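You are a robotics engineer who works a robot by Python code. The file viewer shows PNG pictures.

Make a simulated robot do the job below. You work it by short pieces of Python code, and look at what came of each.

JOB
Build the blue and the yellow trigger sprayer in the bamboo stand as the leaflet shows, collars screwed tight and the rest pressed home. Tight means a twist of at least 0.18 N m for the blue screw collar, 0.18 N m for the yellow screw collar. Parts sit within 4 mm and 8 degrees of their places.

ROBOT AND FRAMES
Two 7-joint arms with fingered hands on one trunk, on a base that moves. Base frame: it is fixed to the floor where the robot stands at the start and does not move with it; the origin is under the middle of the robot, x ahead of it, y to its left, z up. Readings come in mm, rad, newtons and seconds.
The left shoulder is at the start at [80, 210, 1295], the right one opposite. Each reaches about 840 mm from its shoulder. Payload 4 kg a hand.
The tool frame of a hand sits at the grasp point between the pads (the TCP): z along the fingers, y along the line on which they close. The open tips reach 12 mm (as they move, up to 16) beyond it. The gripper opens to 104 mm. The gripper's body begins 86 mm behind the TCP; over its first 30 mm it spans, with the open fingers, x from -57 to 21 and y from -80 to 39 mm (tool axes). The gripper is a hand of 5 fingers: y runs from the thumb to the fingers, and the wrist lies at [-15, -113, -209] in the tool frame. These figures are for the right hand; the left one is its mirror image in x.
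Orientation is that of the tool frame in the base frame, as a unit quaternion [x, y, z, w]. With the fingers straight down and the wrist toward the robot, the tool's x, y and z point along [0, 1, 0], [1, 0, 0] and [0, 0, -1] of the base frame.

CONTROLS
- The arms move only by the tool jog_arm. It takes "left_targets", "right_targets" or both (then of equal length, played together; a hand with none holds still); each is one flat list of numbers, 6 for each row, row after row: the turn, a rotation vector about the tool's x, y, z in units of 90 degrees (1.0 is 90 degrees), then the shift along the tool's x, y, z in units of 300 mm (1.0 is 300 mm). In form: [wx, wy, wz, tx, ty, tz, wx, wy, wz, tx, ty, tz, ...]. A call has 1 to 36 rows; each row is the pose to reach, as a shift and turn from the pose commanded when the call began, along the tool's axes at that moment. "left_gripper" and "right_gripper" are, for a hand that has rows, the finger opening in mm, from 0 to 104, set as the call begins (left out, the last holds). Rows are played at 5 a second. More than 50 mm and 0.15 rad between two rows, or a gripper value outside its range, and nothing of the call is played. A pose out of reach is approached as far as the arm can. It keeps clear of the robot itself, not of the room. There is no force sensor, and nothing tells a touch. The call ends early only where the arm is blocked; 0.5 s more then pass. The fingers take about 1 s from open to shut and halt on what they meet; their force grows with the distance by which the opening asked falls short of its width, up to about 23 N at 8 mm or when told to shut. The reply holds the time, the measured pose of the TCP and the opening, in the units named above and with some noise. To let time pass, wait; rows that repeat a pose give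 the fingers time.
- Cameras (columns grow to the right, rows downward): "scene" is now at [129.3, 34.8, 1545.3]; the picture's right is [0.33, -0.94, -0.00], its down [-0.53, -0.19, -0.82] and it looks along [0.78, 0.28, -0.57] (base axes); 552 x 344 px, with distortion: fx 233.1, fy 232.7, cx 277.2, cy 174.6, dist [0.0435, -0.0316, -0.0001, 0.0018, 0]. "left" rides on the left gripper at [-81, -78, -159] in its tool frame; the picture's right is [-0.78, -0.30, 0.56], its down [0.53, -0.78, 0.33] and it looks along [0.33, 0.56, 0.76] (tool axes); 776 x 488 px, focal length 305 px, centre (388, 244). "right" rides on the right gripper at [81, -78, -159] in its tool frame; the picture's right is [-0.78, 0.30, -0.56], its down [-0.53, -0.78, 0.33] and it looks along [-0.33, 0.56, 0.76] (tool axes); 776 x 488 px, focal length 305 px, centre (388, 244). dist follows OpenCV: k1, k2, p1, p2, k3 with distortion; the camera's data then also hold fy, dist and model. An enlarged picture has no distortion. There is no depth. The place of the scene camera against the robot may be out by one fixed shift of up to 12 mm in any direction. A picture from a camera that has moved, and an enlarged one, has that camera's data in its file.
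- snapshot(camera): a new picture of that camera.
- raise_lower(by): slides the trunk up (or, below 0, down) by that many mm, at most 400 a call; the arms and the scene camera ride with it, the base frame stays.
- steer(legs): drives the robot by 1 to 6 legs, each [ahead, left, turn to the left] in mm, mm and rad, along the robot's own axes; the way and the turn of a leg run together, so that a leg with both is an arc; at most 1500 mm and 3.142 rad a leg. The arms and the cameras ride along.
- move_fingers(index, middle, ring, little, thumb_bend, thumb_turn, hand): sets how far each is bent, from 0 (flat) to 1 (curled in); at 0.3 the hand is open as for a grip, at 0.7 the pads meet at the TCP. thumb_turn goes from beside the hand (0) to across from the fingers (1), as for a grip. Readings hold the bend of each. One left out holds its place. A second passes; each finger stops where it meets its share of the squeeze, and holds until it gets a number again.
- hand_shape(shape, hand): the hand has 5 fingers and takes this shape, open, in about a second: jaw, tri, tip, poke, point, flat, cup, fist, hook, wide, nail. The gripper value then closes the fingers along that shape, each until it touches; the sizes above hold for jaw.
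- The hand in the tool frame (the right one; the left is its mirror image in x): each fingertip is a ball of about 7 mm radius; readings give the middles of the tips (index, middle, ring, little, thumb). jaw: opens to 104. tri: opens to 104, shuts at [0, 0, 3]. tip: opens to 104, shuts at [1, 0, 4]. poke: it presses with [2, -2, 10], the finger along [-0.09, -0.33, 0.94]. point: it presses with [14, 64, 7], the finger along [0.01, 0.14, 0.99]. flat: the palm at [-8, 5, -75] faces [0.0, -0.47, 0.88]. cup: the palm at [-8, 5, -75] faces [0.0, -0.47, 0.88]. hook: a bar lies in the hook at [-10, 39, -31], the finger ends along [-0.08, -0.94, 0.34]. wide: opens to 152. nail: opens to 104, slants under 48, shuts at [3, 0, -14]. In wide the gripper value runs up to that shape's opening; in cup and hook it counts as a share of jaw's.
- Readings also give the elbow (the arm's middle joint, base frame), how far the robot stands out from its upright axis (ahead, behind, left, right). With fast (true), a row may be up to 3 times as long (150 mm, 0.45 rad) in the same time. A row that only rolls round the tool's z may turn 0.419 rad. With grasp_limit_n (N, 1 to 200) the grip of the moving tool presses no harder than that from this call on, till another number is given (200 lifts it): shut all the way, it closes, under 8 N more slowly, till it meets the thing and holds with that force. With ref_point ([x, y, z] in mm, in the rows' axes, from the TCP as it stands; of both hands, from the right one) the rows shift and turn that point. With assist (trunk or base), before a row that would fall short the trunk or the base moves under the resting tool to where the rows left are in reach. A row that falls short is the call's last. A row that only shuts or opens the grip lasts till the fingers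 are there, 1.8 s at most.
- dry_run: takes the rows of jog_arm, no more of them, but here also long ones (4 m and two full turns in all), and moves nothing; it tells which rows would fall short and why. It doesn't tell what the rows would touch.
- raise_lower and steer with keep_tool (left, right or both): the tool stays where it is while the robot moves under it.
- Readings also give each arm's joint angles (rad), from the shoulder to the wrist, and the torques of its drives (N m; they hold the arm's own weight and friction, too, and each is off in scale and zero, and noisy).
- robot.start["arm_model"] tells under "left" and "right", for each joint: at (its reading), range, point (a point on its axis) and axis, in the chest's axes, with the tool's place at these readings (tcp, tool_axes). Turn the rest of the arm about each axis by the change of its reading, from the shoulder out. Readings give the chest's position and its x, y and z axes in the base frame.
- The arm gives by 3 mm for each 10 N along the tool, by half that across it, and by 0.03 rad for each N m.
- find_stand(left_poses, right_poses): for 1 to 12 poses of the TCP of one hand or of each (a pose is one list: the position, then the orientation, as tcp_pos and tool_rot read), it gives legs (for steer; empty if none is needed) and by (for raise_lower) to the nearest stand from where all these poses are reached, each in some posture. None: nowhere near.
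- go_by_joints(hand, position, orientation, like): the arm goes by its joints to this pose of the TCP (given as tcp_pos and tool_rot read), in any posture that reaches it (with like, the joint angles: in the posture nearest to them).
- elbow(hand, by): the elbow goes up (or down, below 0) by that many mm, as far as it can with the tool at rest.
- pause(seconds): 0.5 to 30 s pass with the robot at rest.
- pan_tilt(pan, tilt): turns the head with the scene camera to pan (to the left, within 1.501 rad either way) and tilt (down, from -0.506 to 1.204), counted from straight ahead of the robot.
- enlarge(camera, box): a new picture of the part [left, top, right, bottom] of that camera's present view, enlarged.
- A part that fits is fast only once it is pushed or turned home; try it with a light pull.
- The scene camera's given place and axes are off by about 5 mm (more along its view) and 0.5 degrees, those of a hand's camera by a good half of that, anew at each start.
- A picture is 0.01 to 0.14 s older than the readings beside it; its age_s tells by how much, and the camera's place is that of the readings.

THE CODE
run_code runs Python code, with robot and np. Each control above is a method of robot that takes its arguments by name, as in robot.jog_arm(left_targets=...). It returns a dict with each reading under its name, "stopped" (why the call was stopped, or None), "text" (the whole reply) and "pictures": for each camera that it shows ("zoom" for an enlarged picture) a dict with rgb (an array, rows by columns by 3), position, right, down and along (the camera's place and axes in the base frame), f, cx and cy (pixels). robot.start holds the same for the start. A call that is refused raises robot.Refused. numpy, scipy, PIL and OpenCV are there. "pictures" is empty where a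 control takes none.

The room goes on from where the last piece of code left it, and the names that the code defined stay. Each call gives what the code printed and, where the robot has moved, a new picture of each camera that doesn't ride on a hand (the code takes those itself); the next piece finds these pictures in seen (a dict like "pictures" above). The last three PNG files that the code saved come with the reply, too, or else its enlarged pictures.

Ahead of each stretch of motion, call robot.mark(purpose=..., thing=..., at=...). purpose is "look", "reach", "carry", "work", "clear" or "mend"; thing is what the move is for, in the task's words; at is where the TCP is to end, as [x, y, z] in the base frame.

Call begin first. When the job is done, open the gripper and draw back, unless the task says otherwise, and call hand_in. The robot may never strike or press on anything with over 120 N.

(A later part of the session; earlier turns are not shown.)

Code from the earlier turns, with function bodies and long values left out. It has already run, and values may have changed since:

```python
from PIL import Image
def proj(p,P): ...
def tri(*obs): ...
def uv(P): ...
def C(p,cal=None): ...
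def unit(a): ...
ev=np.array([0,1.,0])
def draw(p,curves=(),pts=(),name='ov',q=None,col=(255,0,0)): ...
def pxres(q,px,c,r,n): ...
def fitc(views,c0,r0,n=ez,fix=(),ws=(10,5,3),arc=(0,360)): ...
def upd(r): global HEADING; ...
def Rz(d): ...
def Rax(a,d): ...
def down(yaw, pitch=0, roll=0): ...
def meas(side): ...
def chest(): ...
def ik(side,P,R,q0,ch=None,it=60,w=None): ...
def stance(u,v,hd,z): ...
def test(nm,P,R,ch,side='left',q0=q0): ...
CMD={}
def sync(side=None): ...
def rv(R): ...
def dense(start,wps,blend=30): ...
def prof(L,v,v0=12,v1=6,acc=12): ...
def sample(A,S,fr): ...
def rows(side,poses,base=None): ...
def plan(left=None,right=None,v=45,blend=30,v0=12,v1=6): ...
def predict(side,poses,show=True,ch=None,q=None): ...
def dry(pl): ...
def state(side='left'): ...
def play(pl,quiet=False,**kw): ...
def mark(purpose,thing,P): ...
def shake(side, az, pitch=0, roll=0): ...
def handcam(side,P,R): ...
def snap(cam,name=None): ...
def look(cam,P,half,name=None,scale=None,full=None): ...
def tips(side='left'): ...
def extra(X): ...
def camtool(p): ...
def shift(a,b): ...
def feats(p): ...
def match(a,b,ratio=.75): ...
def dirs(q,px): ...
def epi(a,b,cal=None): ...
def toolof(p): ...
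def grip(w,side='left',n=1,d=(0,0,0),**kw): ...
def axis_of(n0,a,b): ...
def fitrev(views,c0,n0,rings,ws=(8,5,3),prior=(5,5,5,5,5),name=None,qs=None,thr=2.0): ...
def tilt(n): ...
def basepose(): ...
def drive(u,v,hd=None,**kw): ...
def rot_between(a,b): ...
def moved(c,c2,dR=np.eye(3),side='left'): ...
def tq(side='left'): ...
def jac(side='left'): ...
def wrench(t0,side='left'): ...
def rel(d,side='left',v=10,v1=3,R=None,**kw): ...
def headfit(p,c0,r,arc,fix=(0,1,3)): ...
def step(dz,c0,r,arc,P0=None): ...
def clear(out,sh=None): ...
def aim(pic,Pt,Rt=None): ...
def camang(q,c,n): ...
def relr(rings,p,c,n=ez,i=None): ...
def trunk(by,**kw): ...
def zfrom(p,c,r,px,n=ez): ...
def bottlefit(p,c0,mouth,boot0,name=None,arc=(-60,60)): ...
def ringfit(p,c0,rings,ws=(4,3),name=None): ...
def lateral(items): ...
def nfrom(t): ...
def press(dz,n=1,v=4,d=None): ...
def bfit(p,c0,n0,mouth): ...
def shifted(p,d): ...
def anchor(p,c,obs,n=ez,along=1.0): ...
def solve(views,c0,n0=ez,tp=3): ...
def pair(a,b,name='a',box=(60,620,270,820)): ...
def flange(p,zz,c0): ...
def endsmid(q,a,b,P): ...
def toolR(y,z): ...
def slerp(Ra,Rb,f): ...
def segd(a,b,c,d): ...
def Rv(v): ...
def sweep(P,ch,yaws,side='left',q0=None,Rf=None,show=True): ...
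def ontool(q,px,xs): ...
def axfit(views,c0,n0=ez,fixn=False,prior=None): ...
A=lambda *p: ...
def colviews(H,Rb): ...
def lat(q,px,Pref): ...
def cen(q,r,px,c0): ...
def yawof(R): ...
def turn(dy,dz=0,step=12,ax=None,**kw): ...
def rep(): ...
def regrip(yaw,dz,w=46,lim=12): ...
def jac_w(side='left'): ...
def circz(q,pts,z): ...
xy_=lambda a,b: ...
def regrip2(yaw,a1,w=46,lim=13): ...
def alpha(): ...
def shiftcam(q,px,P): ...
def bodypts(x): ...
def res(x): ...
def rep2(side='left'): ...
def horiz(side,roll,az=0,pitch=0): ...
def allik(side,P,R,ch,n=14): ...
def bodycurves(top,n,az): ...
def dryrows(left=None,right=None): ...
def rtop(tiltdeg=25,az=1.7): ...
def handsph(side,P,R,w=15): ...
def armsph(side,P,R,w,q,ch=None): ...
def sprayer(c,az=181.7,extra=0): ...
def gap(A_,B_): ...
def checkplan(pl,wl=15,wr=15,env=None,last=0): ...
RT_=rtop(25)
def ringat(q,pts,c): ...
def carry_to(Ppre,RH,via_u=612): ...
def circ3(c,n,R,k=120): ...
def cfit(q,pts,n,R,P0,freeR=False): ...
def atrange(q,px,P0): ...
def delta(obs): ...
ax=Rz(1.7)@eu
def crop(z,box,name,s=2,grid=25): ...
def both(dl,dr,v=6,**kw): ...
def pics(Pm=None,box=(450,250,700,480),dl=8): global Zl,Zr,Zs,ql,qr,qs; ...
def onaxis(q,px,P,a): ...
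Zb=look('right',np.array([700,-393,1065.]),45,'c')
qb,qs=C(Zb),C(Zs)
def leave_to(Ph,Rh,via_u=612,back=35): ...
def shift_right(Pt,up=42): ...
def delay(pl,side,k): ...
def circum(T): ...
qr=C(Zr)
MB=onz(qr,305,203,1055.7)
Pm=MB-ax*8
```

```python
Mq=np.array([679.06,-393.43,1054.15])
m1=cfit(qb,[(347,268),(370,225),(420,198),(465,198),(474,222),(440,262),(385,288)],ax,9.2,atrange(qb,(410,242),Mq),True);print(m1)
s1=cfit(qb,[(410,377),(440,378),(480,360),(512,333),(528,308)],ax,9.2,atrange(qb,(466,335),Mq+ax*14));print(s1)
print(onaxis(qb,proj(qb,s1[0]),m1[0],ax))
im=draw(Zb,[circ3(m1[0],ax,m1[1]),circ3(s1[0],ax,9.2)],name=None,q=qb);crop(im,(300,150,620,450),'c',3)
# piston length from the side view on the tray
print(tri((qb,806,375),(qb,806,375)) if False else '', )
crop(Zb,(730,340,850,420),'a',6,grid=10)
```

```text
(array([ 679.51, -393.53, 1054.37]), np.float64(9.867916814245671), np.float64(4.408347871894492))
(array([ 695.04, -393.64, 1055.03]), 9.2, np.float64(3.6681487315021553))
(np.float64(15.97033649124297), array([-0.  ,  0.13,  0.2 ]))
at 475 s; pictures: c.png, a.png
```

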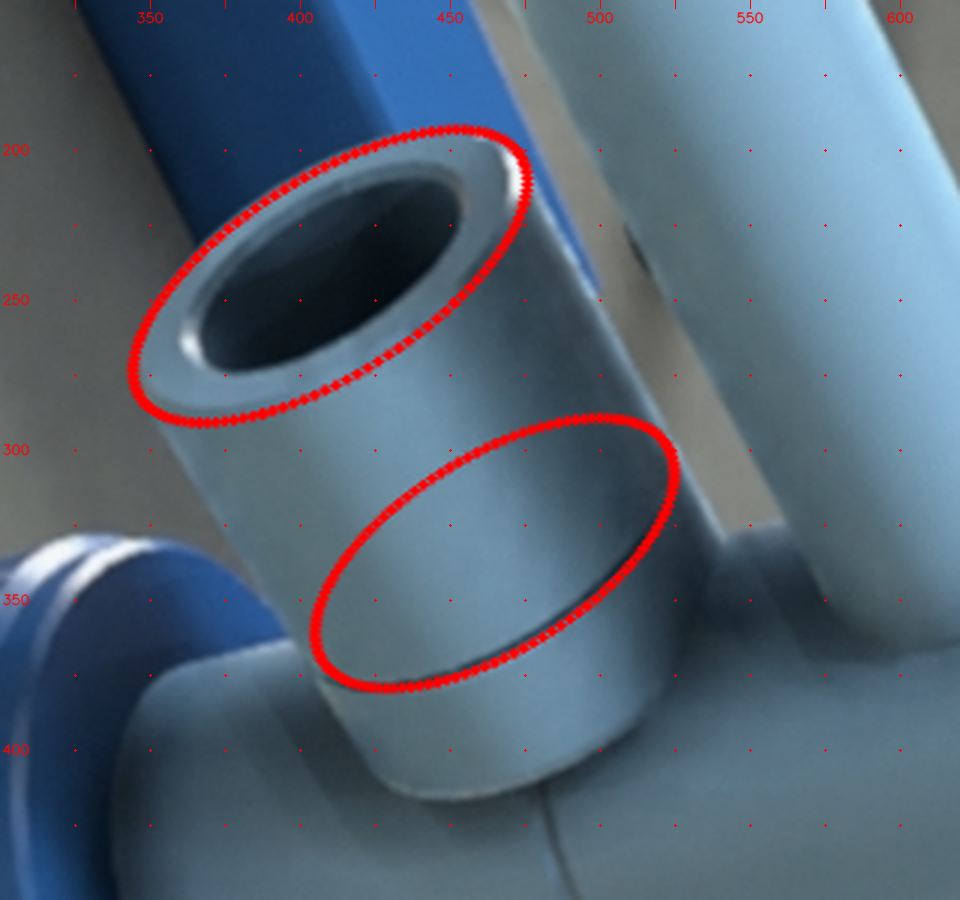

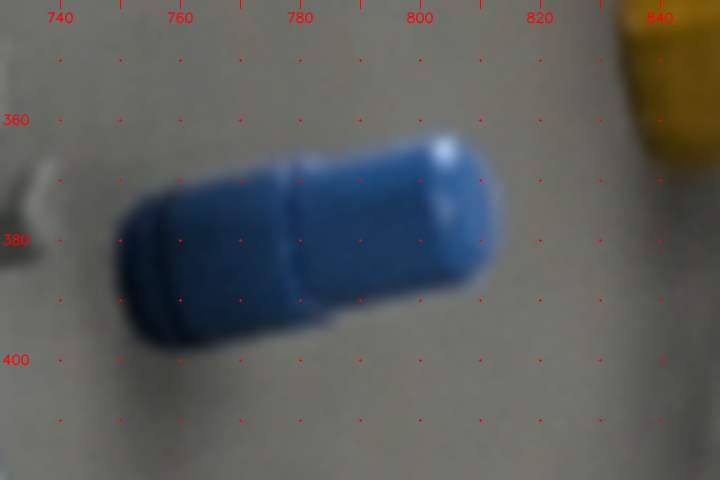

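```python
mark('mend','blue piston',CMD['left'][0]+ax*7)
both(ax*7.5,-ax*3,v=9)
rep2('left'); Tg=tips('left')[[0,1,4]]; print(Tg)
c_,r_=circum(Tg[:,1:]); print('axis by tips',c_,r_)
grip(14,n=1,quiet=True)
p,R=CMD['left']
off=R@np.array([0.3,9.0,0])
play(plan(left=[(p-ax*13,R),(p-ax*16+off*0.5,R)],v=18,v0=6,v1=6,blend=3),quiet=True)
play({'left':[(p-ax*16+off,R)]},left_gripper=0,grasp_limit_n=200,quiet=True)
rep2('left'); print(tips('left')[[0,1,4]]); pics(box=(400,220,700,480))
```

```text
tcp [ 669.7 -394.5 1057.2] m-c [-0.2 -3.9 -2.8] F [ 2.2 -2.2 -2.4] open 0.3
[[ 672.46 -401.1  1044.78]
 [ 672.56 -401.74 1064.59]
 [ 672.91 -387.5  1059.93]]
axis by tips [-397.05 1054.83] 10.829186055895333
tcp [ 653.1 -403.2 1055.3] m-c [-0.2 -3.3 -3. ] F [ 0.8 -0.7  0.1] open 0.0
[[ 656.4  -405.34 1046.09]
 [ 657.41 -412.35 1062.59]
 [ 656.98 -396.55 1056.27]]
at 478 s; pictures: scene, b.png, c.png, a.png
```

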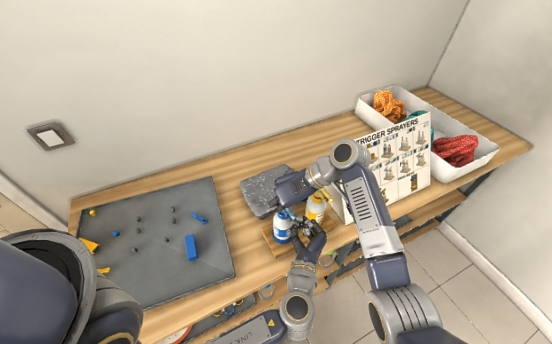

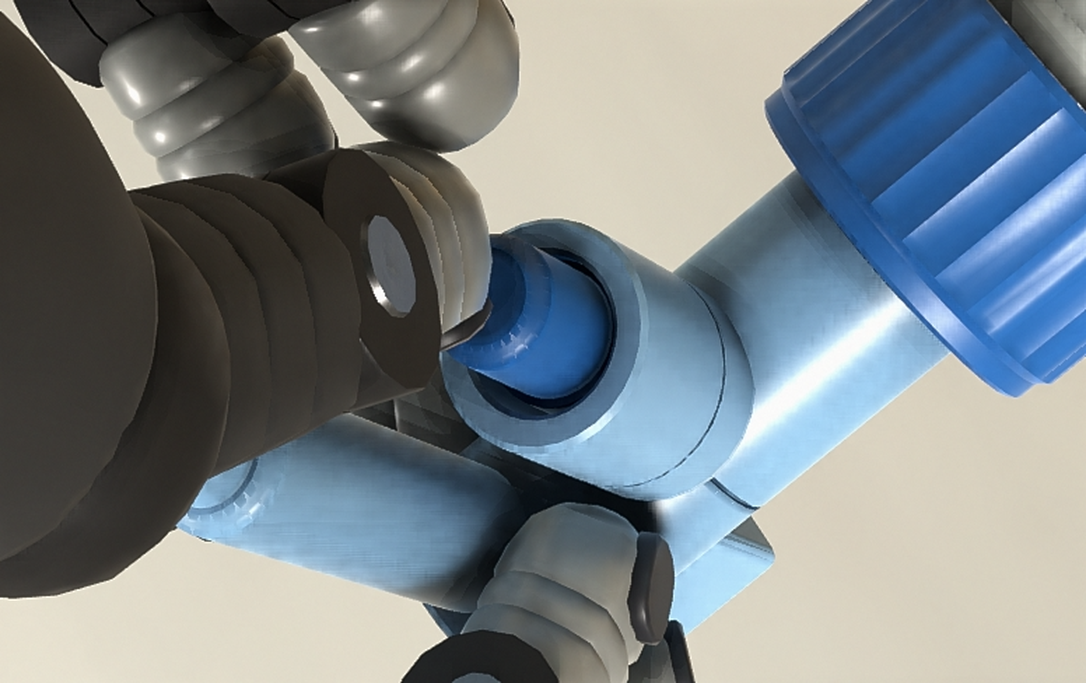

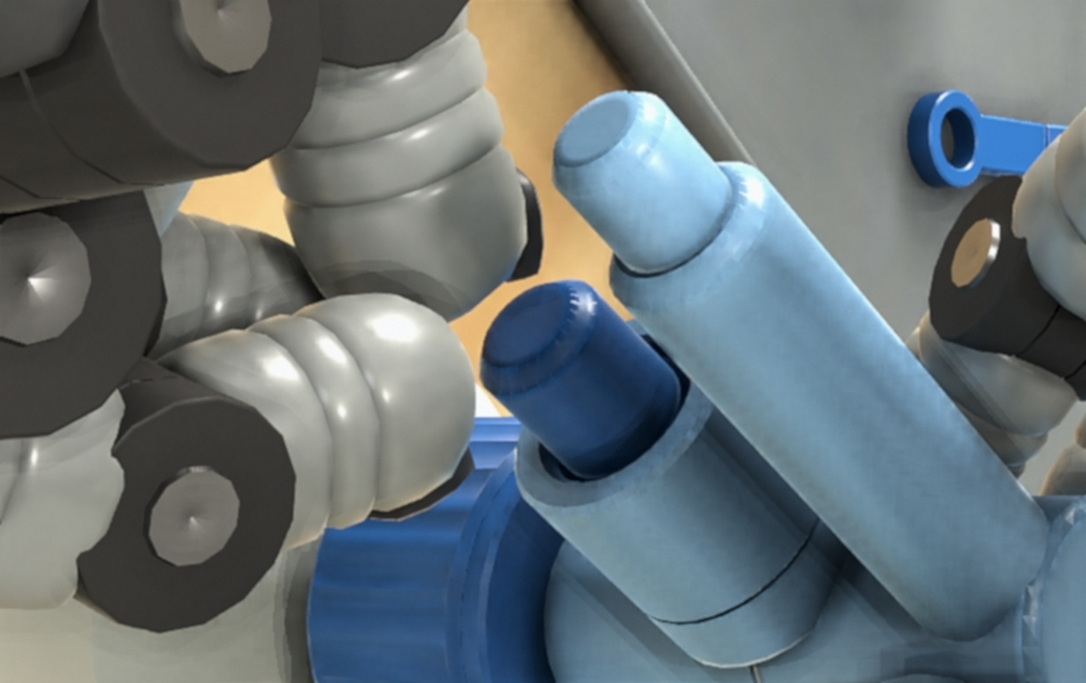

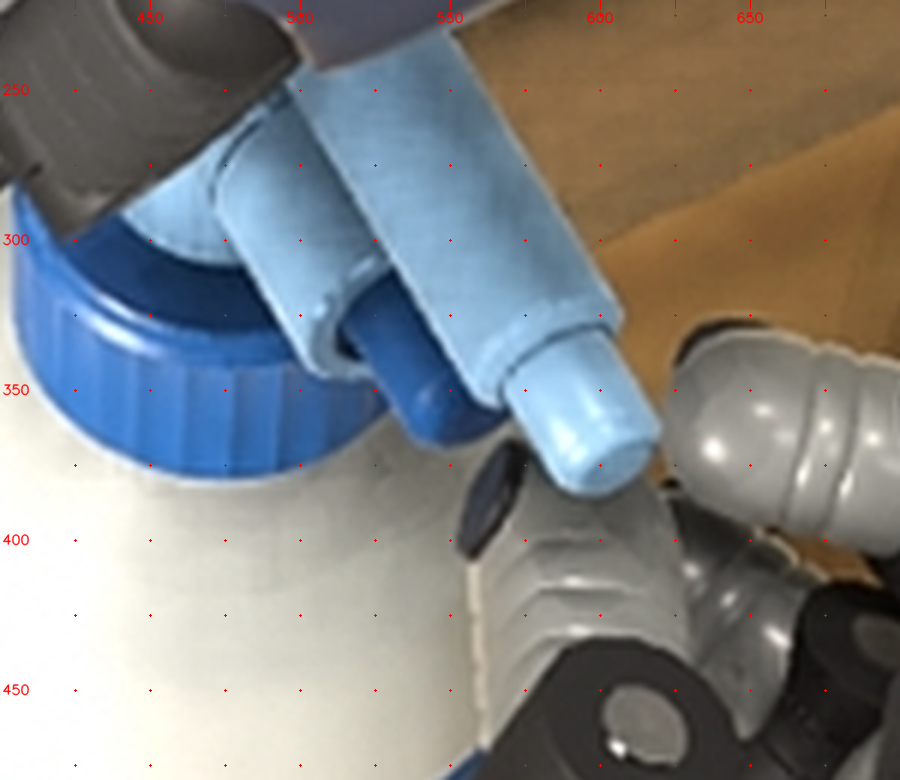

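```python
def protr(rear_px,seam_pts,P0):
    se=cfit(qr,seam_pts,ax,9.4,atrange(qr,np.mean(seam_pts,0)+np.array([-20,-35]),P0+ax*15.5))
    return onaxis(qr,rear_px,se[0],ax),se[2]
print(protr((527,326),[(652,620),(690,622),(740,604),(785,568),(818,522)],MB))
mark('work','blue piston',CMD['left'][0]+ax*10)
both(ax*13+ev*1.2,-ax*4,v=8)
rep2('left'); rep2('right'); print(tips('left')[[0,1,4]]); pics(box=(400,220,700,480))
```

```text
((np.float64(-26.871097557485072), array([-0.01,  0.32,  0.19])), np.float64(3.577965803533581))
tcp [ 664.6 -401.7 1055.4] m-c [-1.8 -3.4 -2.9] F [3.2 0.6 0.5] open 0.0
tcp [ 704.8 -395.6 1079.4] m-c [ 0.6 -0.2  1.6] F [-1.9 -1.8 -0.1] open 14.6
[[ 667.95 -399.23 1045.22]
 [ 667.09 -406.46 1063.51]
 [ 664.77 -404.18 1053.89]]
at 479 s; pictures: scene, b.png, c.png, a.png
```

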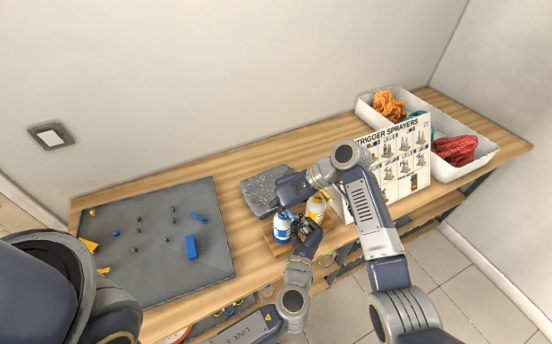

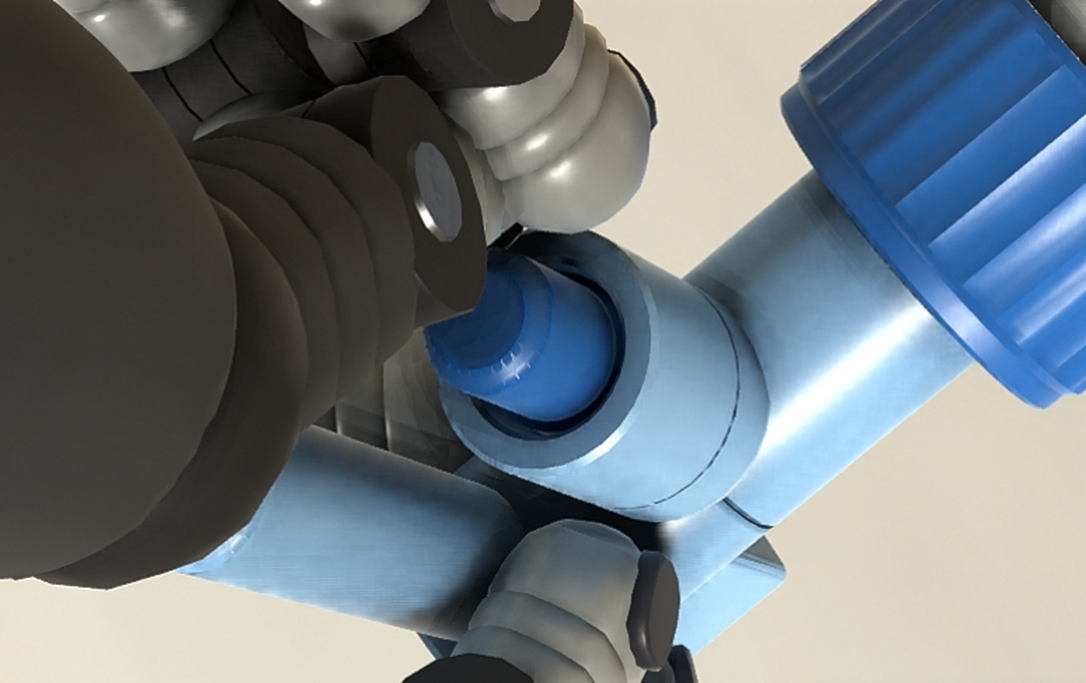

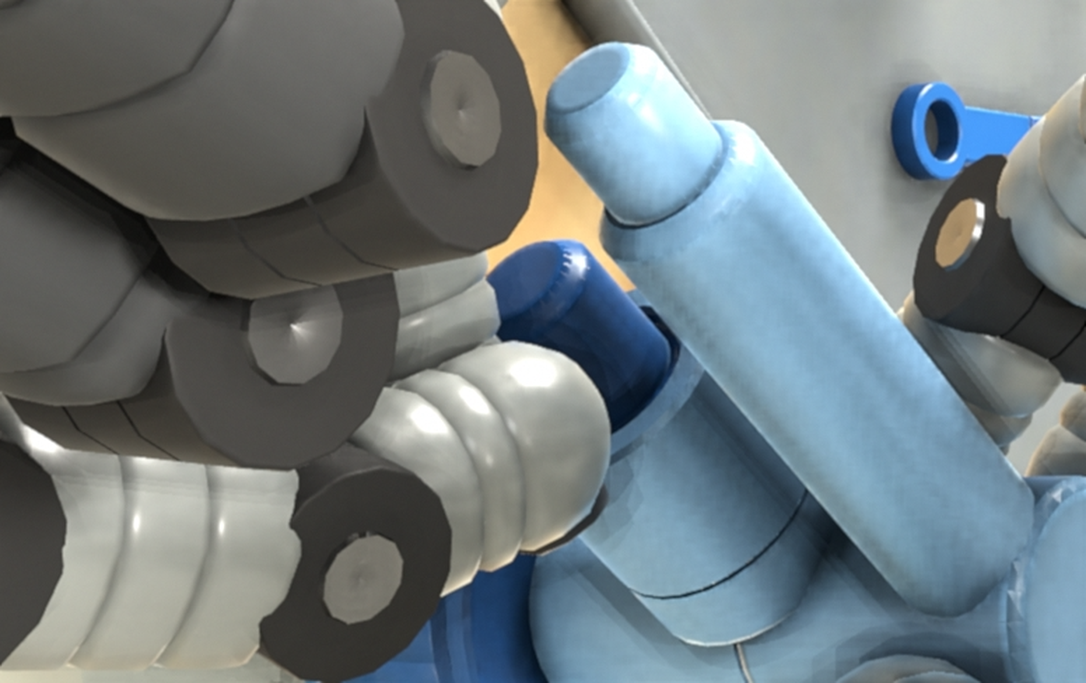

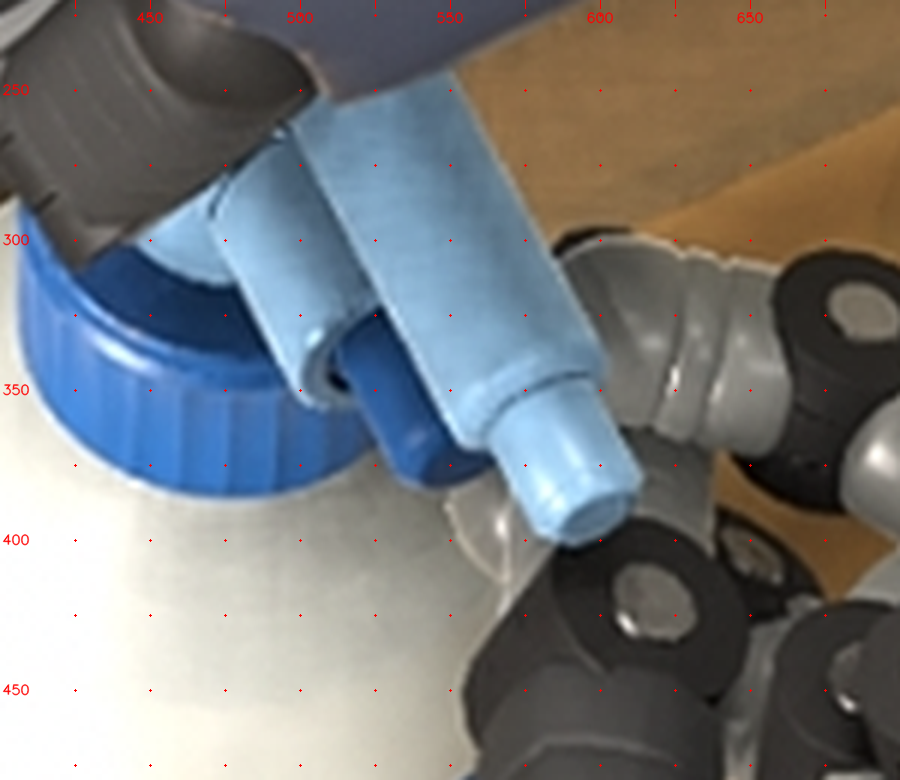

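```python
Rpo=horiz('left',108,1.7-4,-6)
print(Rpo.round(2), Rpo@np.array([.09,-.33,.94]))
Rear=np.array([668.3,-394.8,1055.6])
Ppo=Rear-Rpo@np.array([-2,-2,10.])+np.array([-.2,3.3,2.9])
p,R=CMD['left']
pl=plan(left=[(p-ax*15,R),(Ppo-ax*26,Rpo)],right=[(CMD['right'][0]+ax*4,RT_)],v=18,v0=8,v1=5,blend=6);dry(pl);print(Ppo)
```

```text
[[-0.11 -0.01  0.99]
 [-0.3  -0.95 -0.04]
 [ 0.95 -0.31  0.1 ]] [0.93 0.25 0.28]
5 rows; every row is in reach
left fingertips at the last pose, as now bent (base frame): [[687.0, -298.0, 1046.0], [685.0, -307.0, 1064.0], [618.0, -310.0, 1074.0], [611.0, -314.0, 1085.0], [684.0, -305.0, 1054.0]]
right fingertips at the last pose, as now bent (base frame): [[748.0, -278.0, 1071.0], [764.0, -273.0, 1080.0], [752.0, -294.0, 1149.0], [761.0, -293.0, 1158.0], [760.0, -302.0, 1076.0]]
[ 657.93 -393.61 1058.73]
at 479 s; pictures: scene
```

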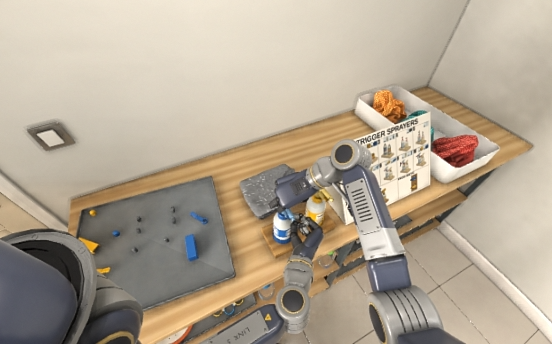

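```python
Rpo=horiz('left',105,1.7-6,-2)
Ppo=Rear-Rpo@np.array([-2,-2,10.])+np.array([-.2,3.3,2.9])
pl=plan(left=[(p-ax*15,R),(Ppo-ax*26,Rpo)],right=[(CMD['right'][0]+ax*4,RT_)],v=18,v0=8,v1=5,blend=6)
mark('mend','blue piston',Ppo-ax*26)
play(pl,quiet=True)
upd(robot.hand_shape(shape='poke',hand='left'))
P_,R_=meas('left');print((R_.T@(tips('left')-P_).T).T.round(1), tips('left')[0])
Zs=look('scene',Pm-ax*25,45,'a');Zl=look('left',Pm-ax*15,45,'b');Zr=look('right',Pm-ax*25,45,'c')
```

```text
[[ -2.2   4.5   4.7]
 [  8.9  -3.9 -42.1]
 [ 24.6  -7.1 -49.6]
 [ 37.6  -9.4 -57.6]
 [-11.1   0.3 -37.9]] [ 636.15 -401.73 1054.37]
at 482 s; pictures: scene, a.png, b.png, c.png
```

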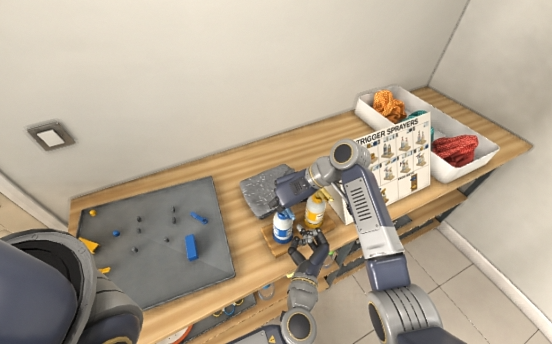

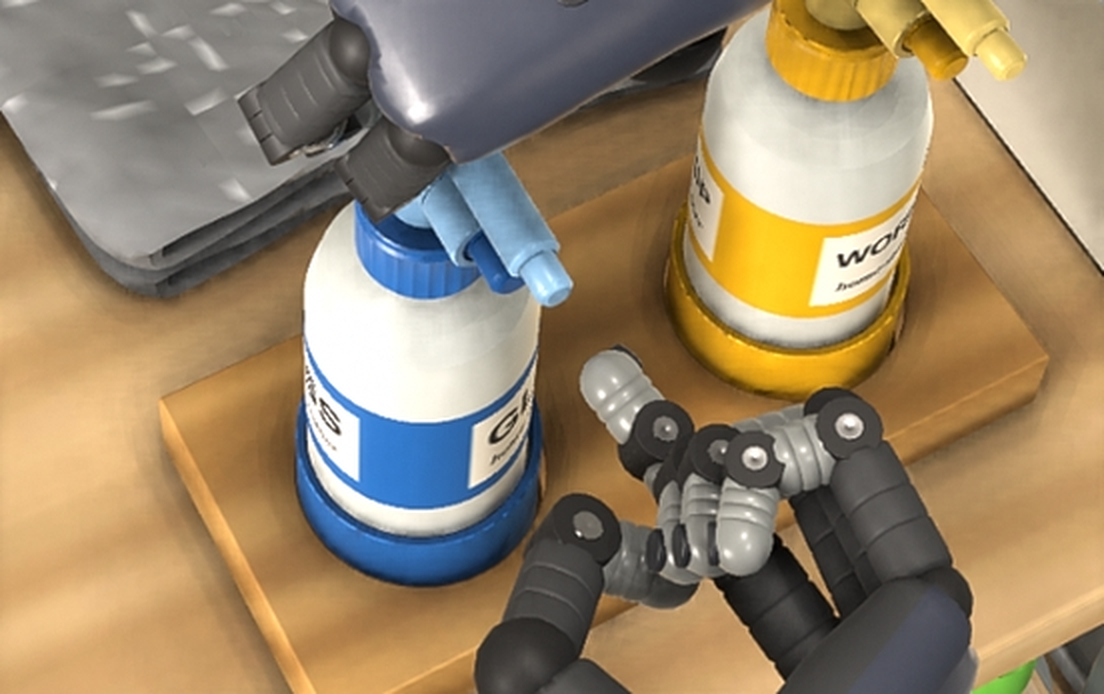

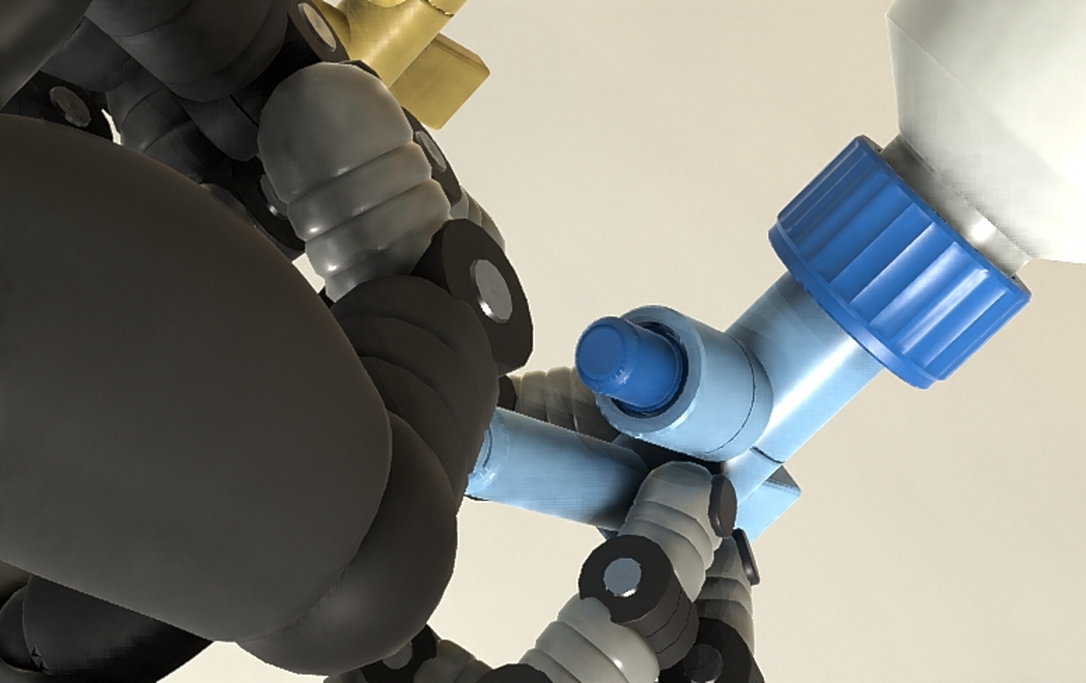

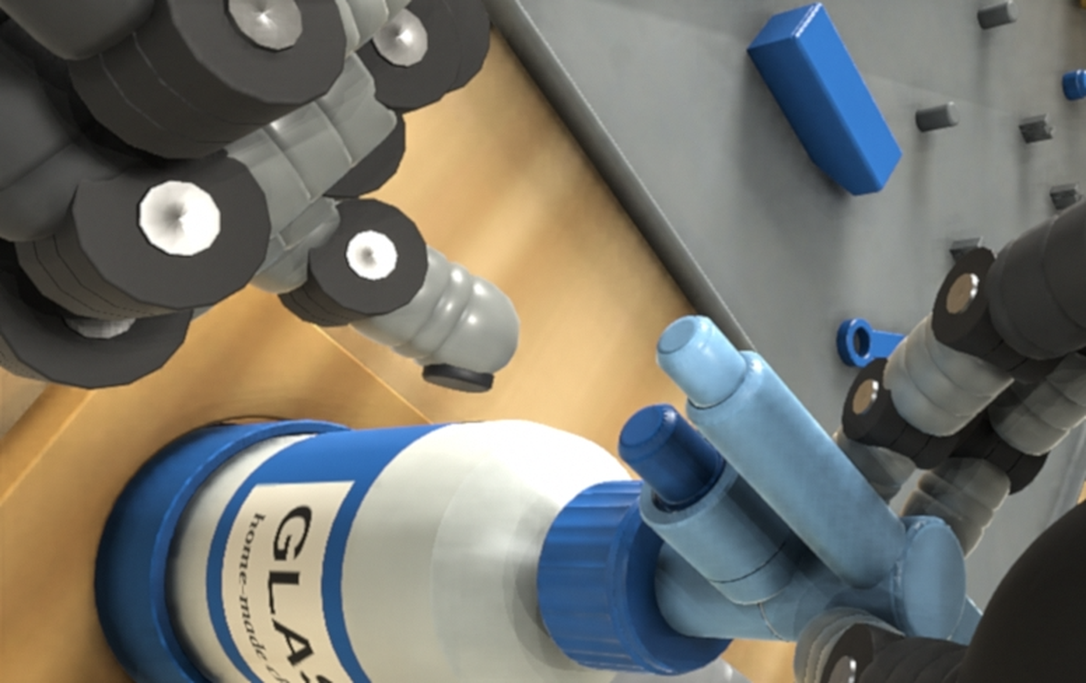

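```python
qs,ql,qr=C(Zs),C(Zl),C(Zr)
crop(Zs,(440,200,700,450),'a',3)
F0=np.array([636.5,-400,1055.])
Rear=tri((ql,602,352),(qr,648,433))[0];print(tri((ql,602,352),(qr,648,433)))
print(delta([(qs,atrange(qs,(611,379),F0),atrange(qs,(509,277),Rear),.7),(qr,atrange(qr,(478,322),F0),atrange(qr,(648,433),Rear),1)]))
print(tri((qs,611,379),(qr,478,322)), toolof(Zl)[0], CMD['left'][0])
```

```text
(array([ 669.75, -393.66, 1054.65]), [1.1, 1.1])
(array([34.18,  7.74, -1.74]), array([[-0.05,  0.02, -0.03],
       [ 0.04, -0.01,  0.02]]))
(array([ 634.58, -401.44, 1058.57]), [0.8, 0.8]) [ 633.2  -395.68 1055.38] [ 631.91 -393.96 1059.56]
at 482 s; pictures: a.png
```

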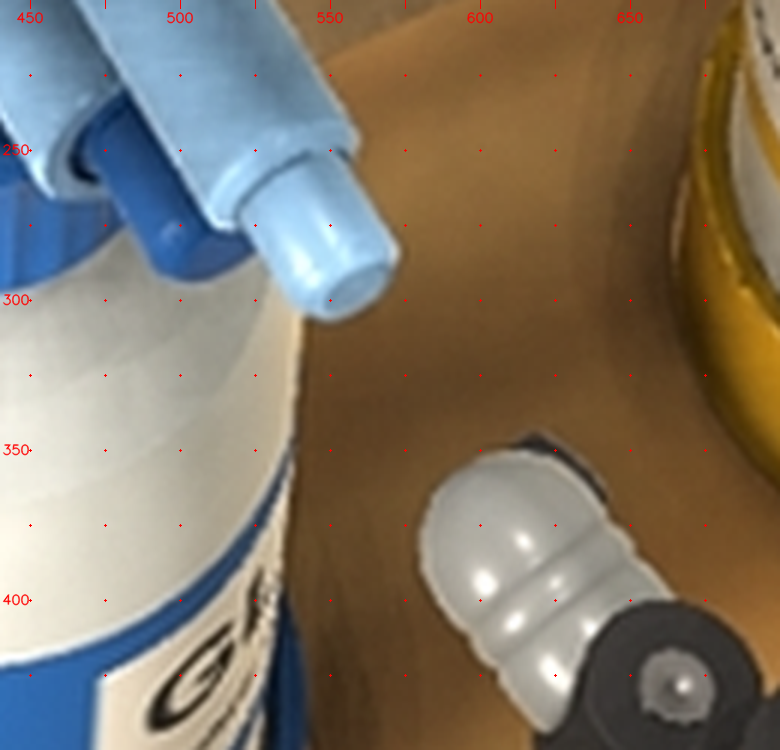

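```python
T0=tq('left');TR0=tq('right')
p,R=CMD['left'];p1=p+ax*20+np.array([0,6.7,-.3]);p2=p1+ax*7
mark('work','blue piston',p2)
play(plan(left=[(p1,R),(p2,R)],v=16,v0=8,v1=5,blend=3),quiet=True)
both(ax*5,-ax*3.5,v=7)
rep2('left'); rep2('right'); print(tips('left')[0]); pics(box=(400,220,700,480))
```

```text
tcp [ 660.1 -390.1 1055.9] m-c [-3.8 -3.8 -3.4] F [11.  -1.2 -1.3] open 0.0
tcp [ 705.6 -394.3 1078.9] m-c [0.9 1.1 1.1] F [-6.1  0.9  2. ] open 13.5
[ 662.61 -388.2  1054.46]
at 484 s; pictures: scene, b.png, c.png, a.png
```

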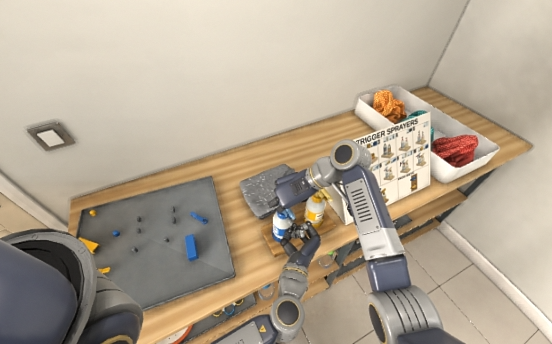

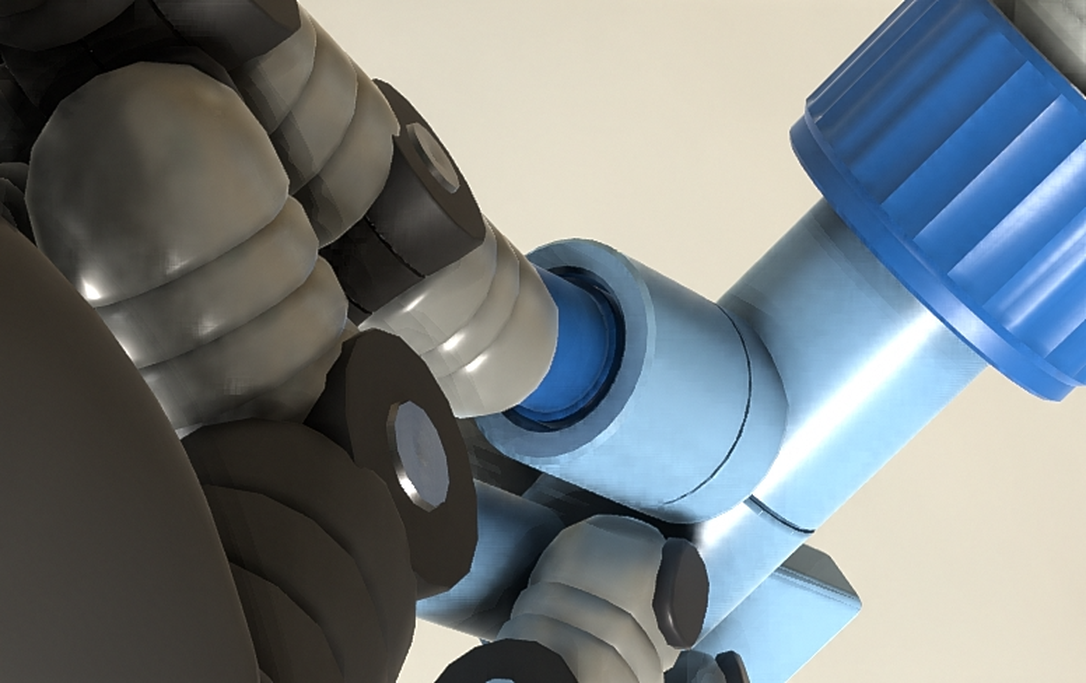

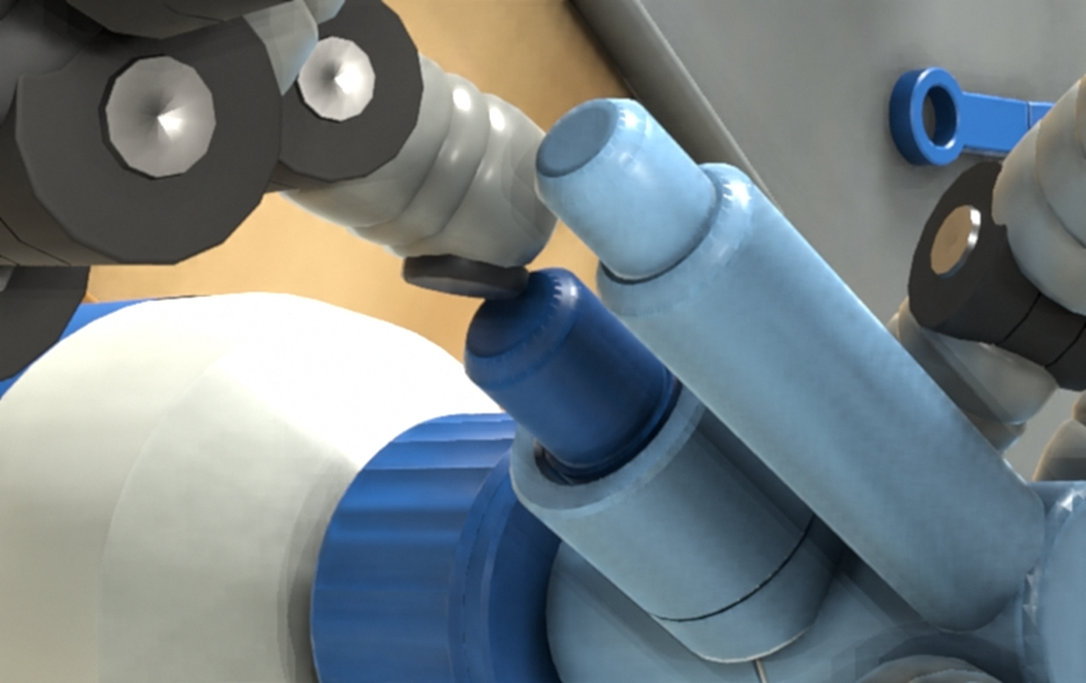

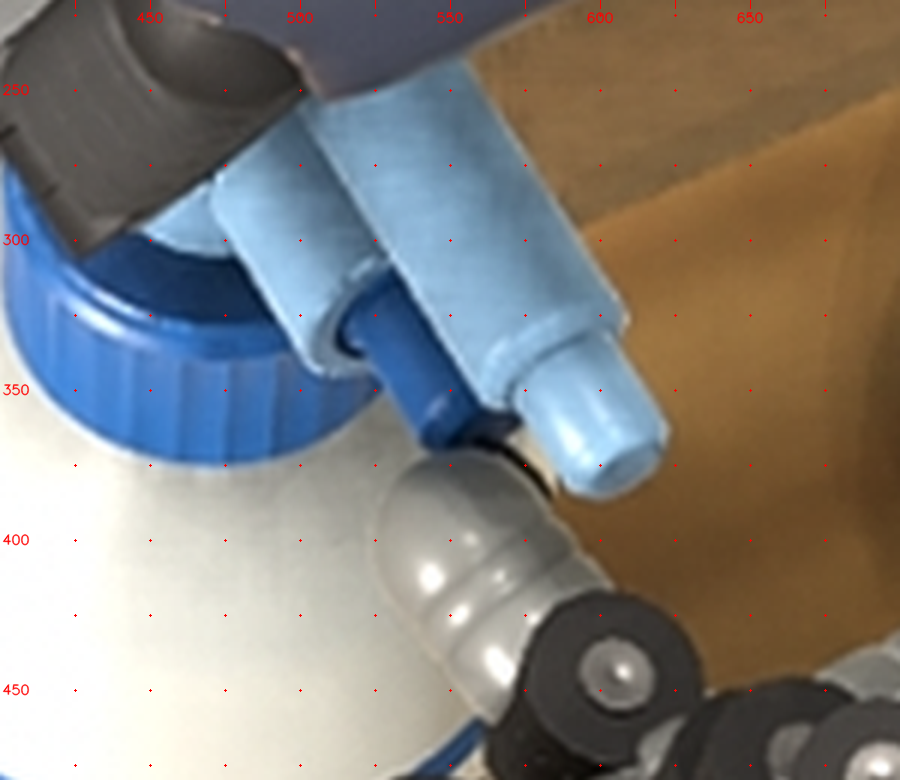

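```python
crop(Zr,(440,240,840,680),'c1',2)
print(protr((516,315),[(650,614),(690,620),(740,602),(782,565),(814,518)],MB))
both(-ax*9,ax*3.5,v=10)
rep2('left'); rep2('right'); pics(box=(400,220,700,480))
crop(Zr,(440,240,840,680),'c',2)
a=np.hstack([np.array(Image.open('c1.png')),np.array(Image.open('c.png'))]);Image.fromarray(a).save('c.png')
```

```text
((np.float64(-28.065245471666625), array([-0.01,  0.27,  0.16])), np.float64(1.6221657774454872))
tcp [ 655.8 -389.7 1057.1] m-c [ 0.9 -3.1 -2.2] F [ 0.8 -0.3 -0.7] open 0.0
tcp [ 706.7 -395.1 1078.7] m-c [-1.5  0.2  0.9] F [-0.3 -0.4  1.7] open 14.9
at 485 s; pictures: scene, b.png, a.png, c.png
```

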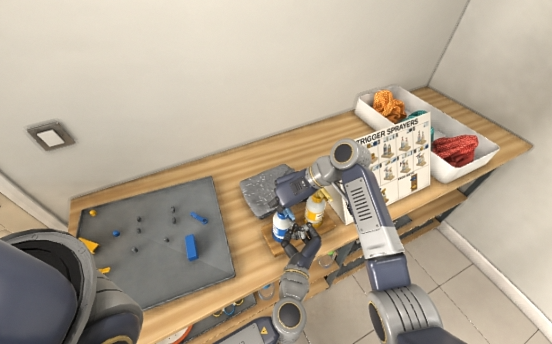

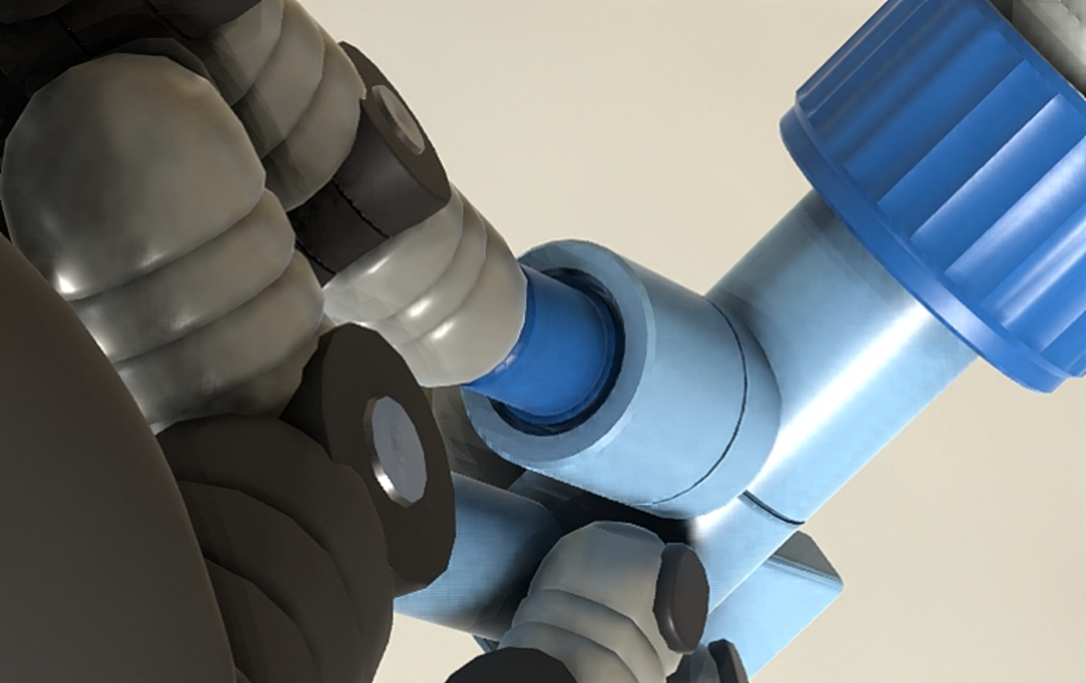

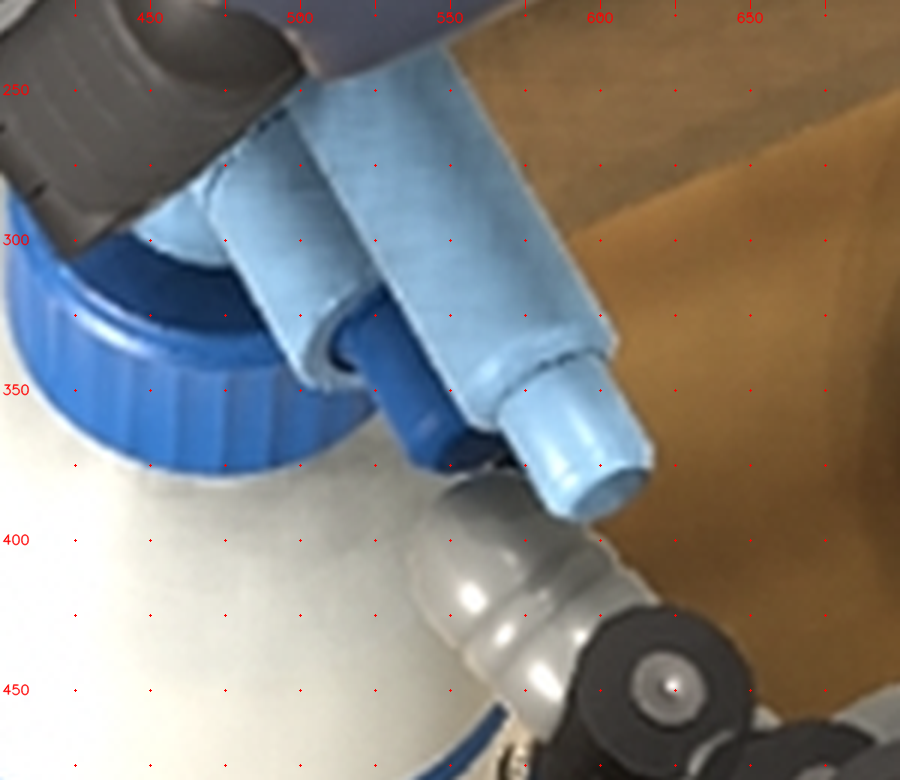

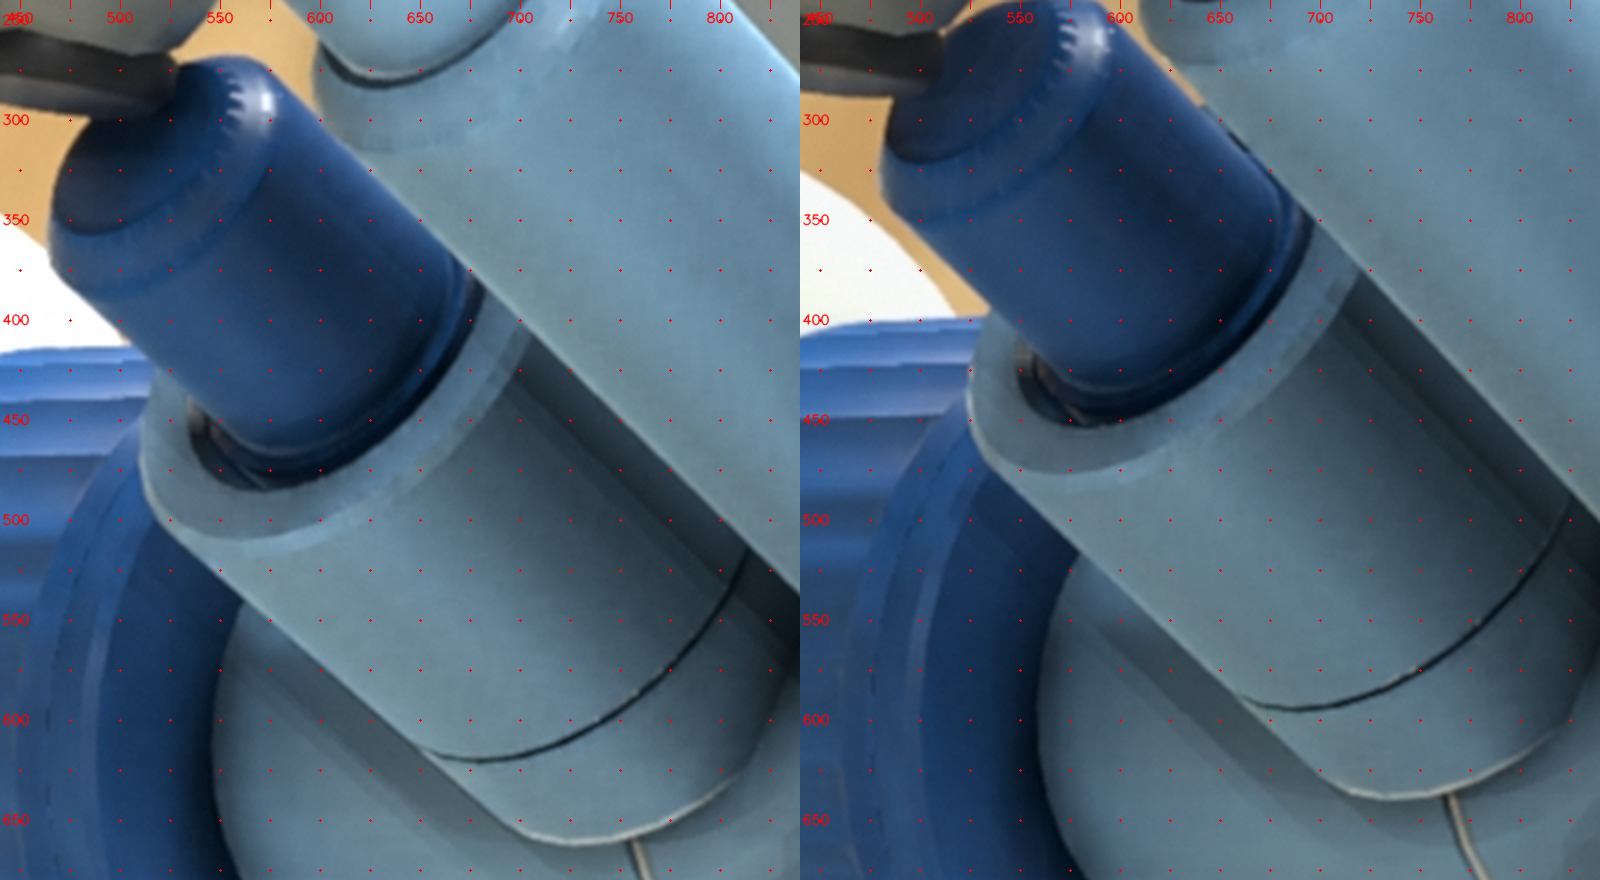

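```python
Zy=look('left',np.array([680,-521,1056.]),18,'b')
Zy2=look('scene',np.array([680,-520,1060.]),25,None);crop(Zy2,(460,260,660,420),'a',5)
Zy3=look('right',np.array([680,-520,1060.]),25,'c')
```

```text
at 485 s; pictures: b.png, a.png, c.png
```

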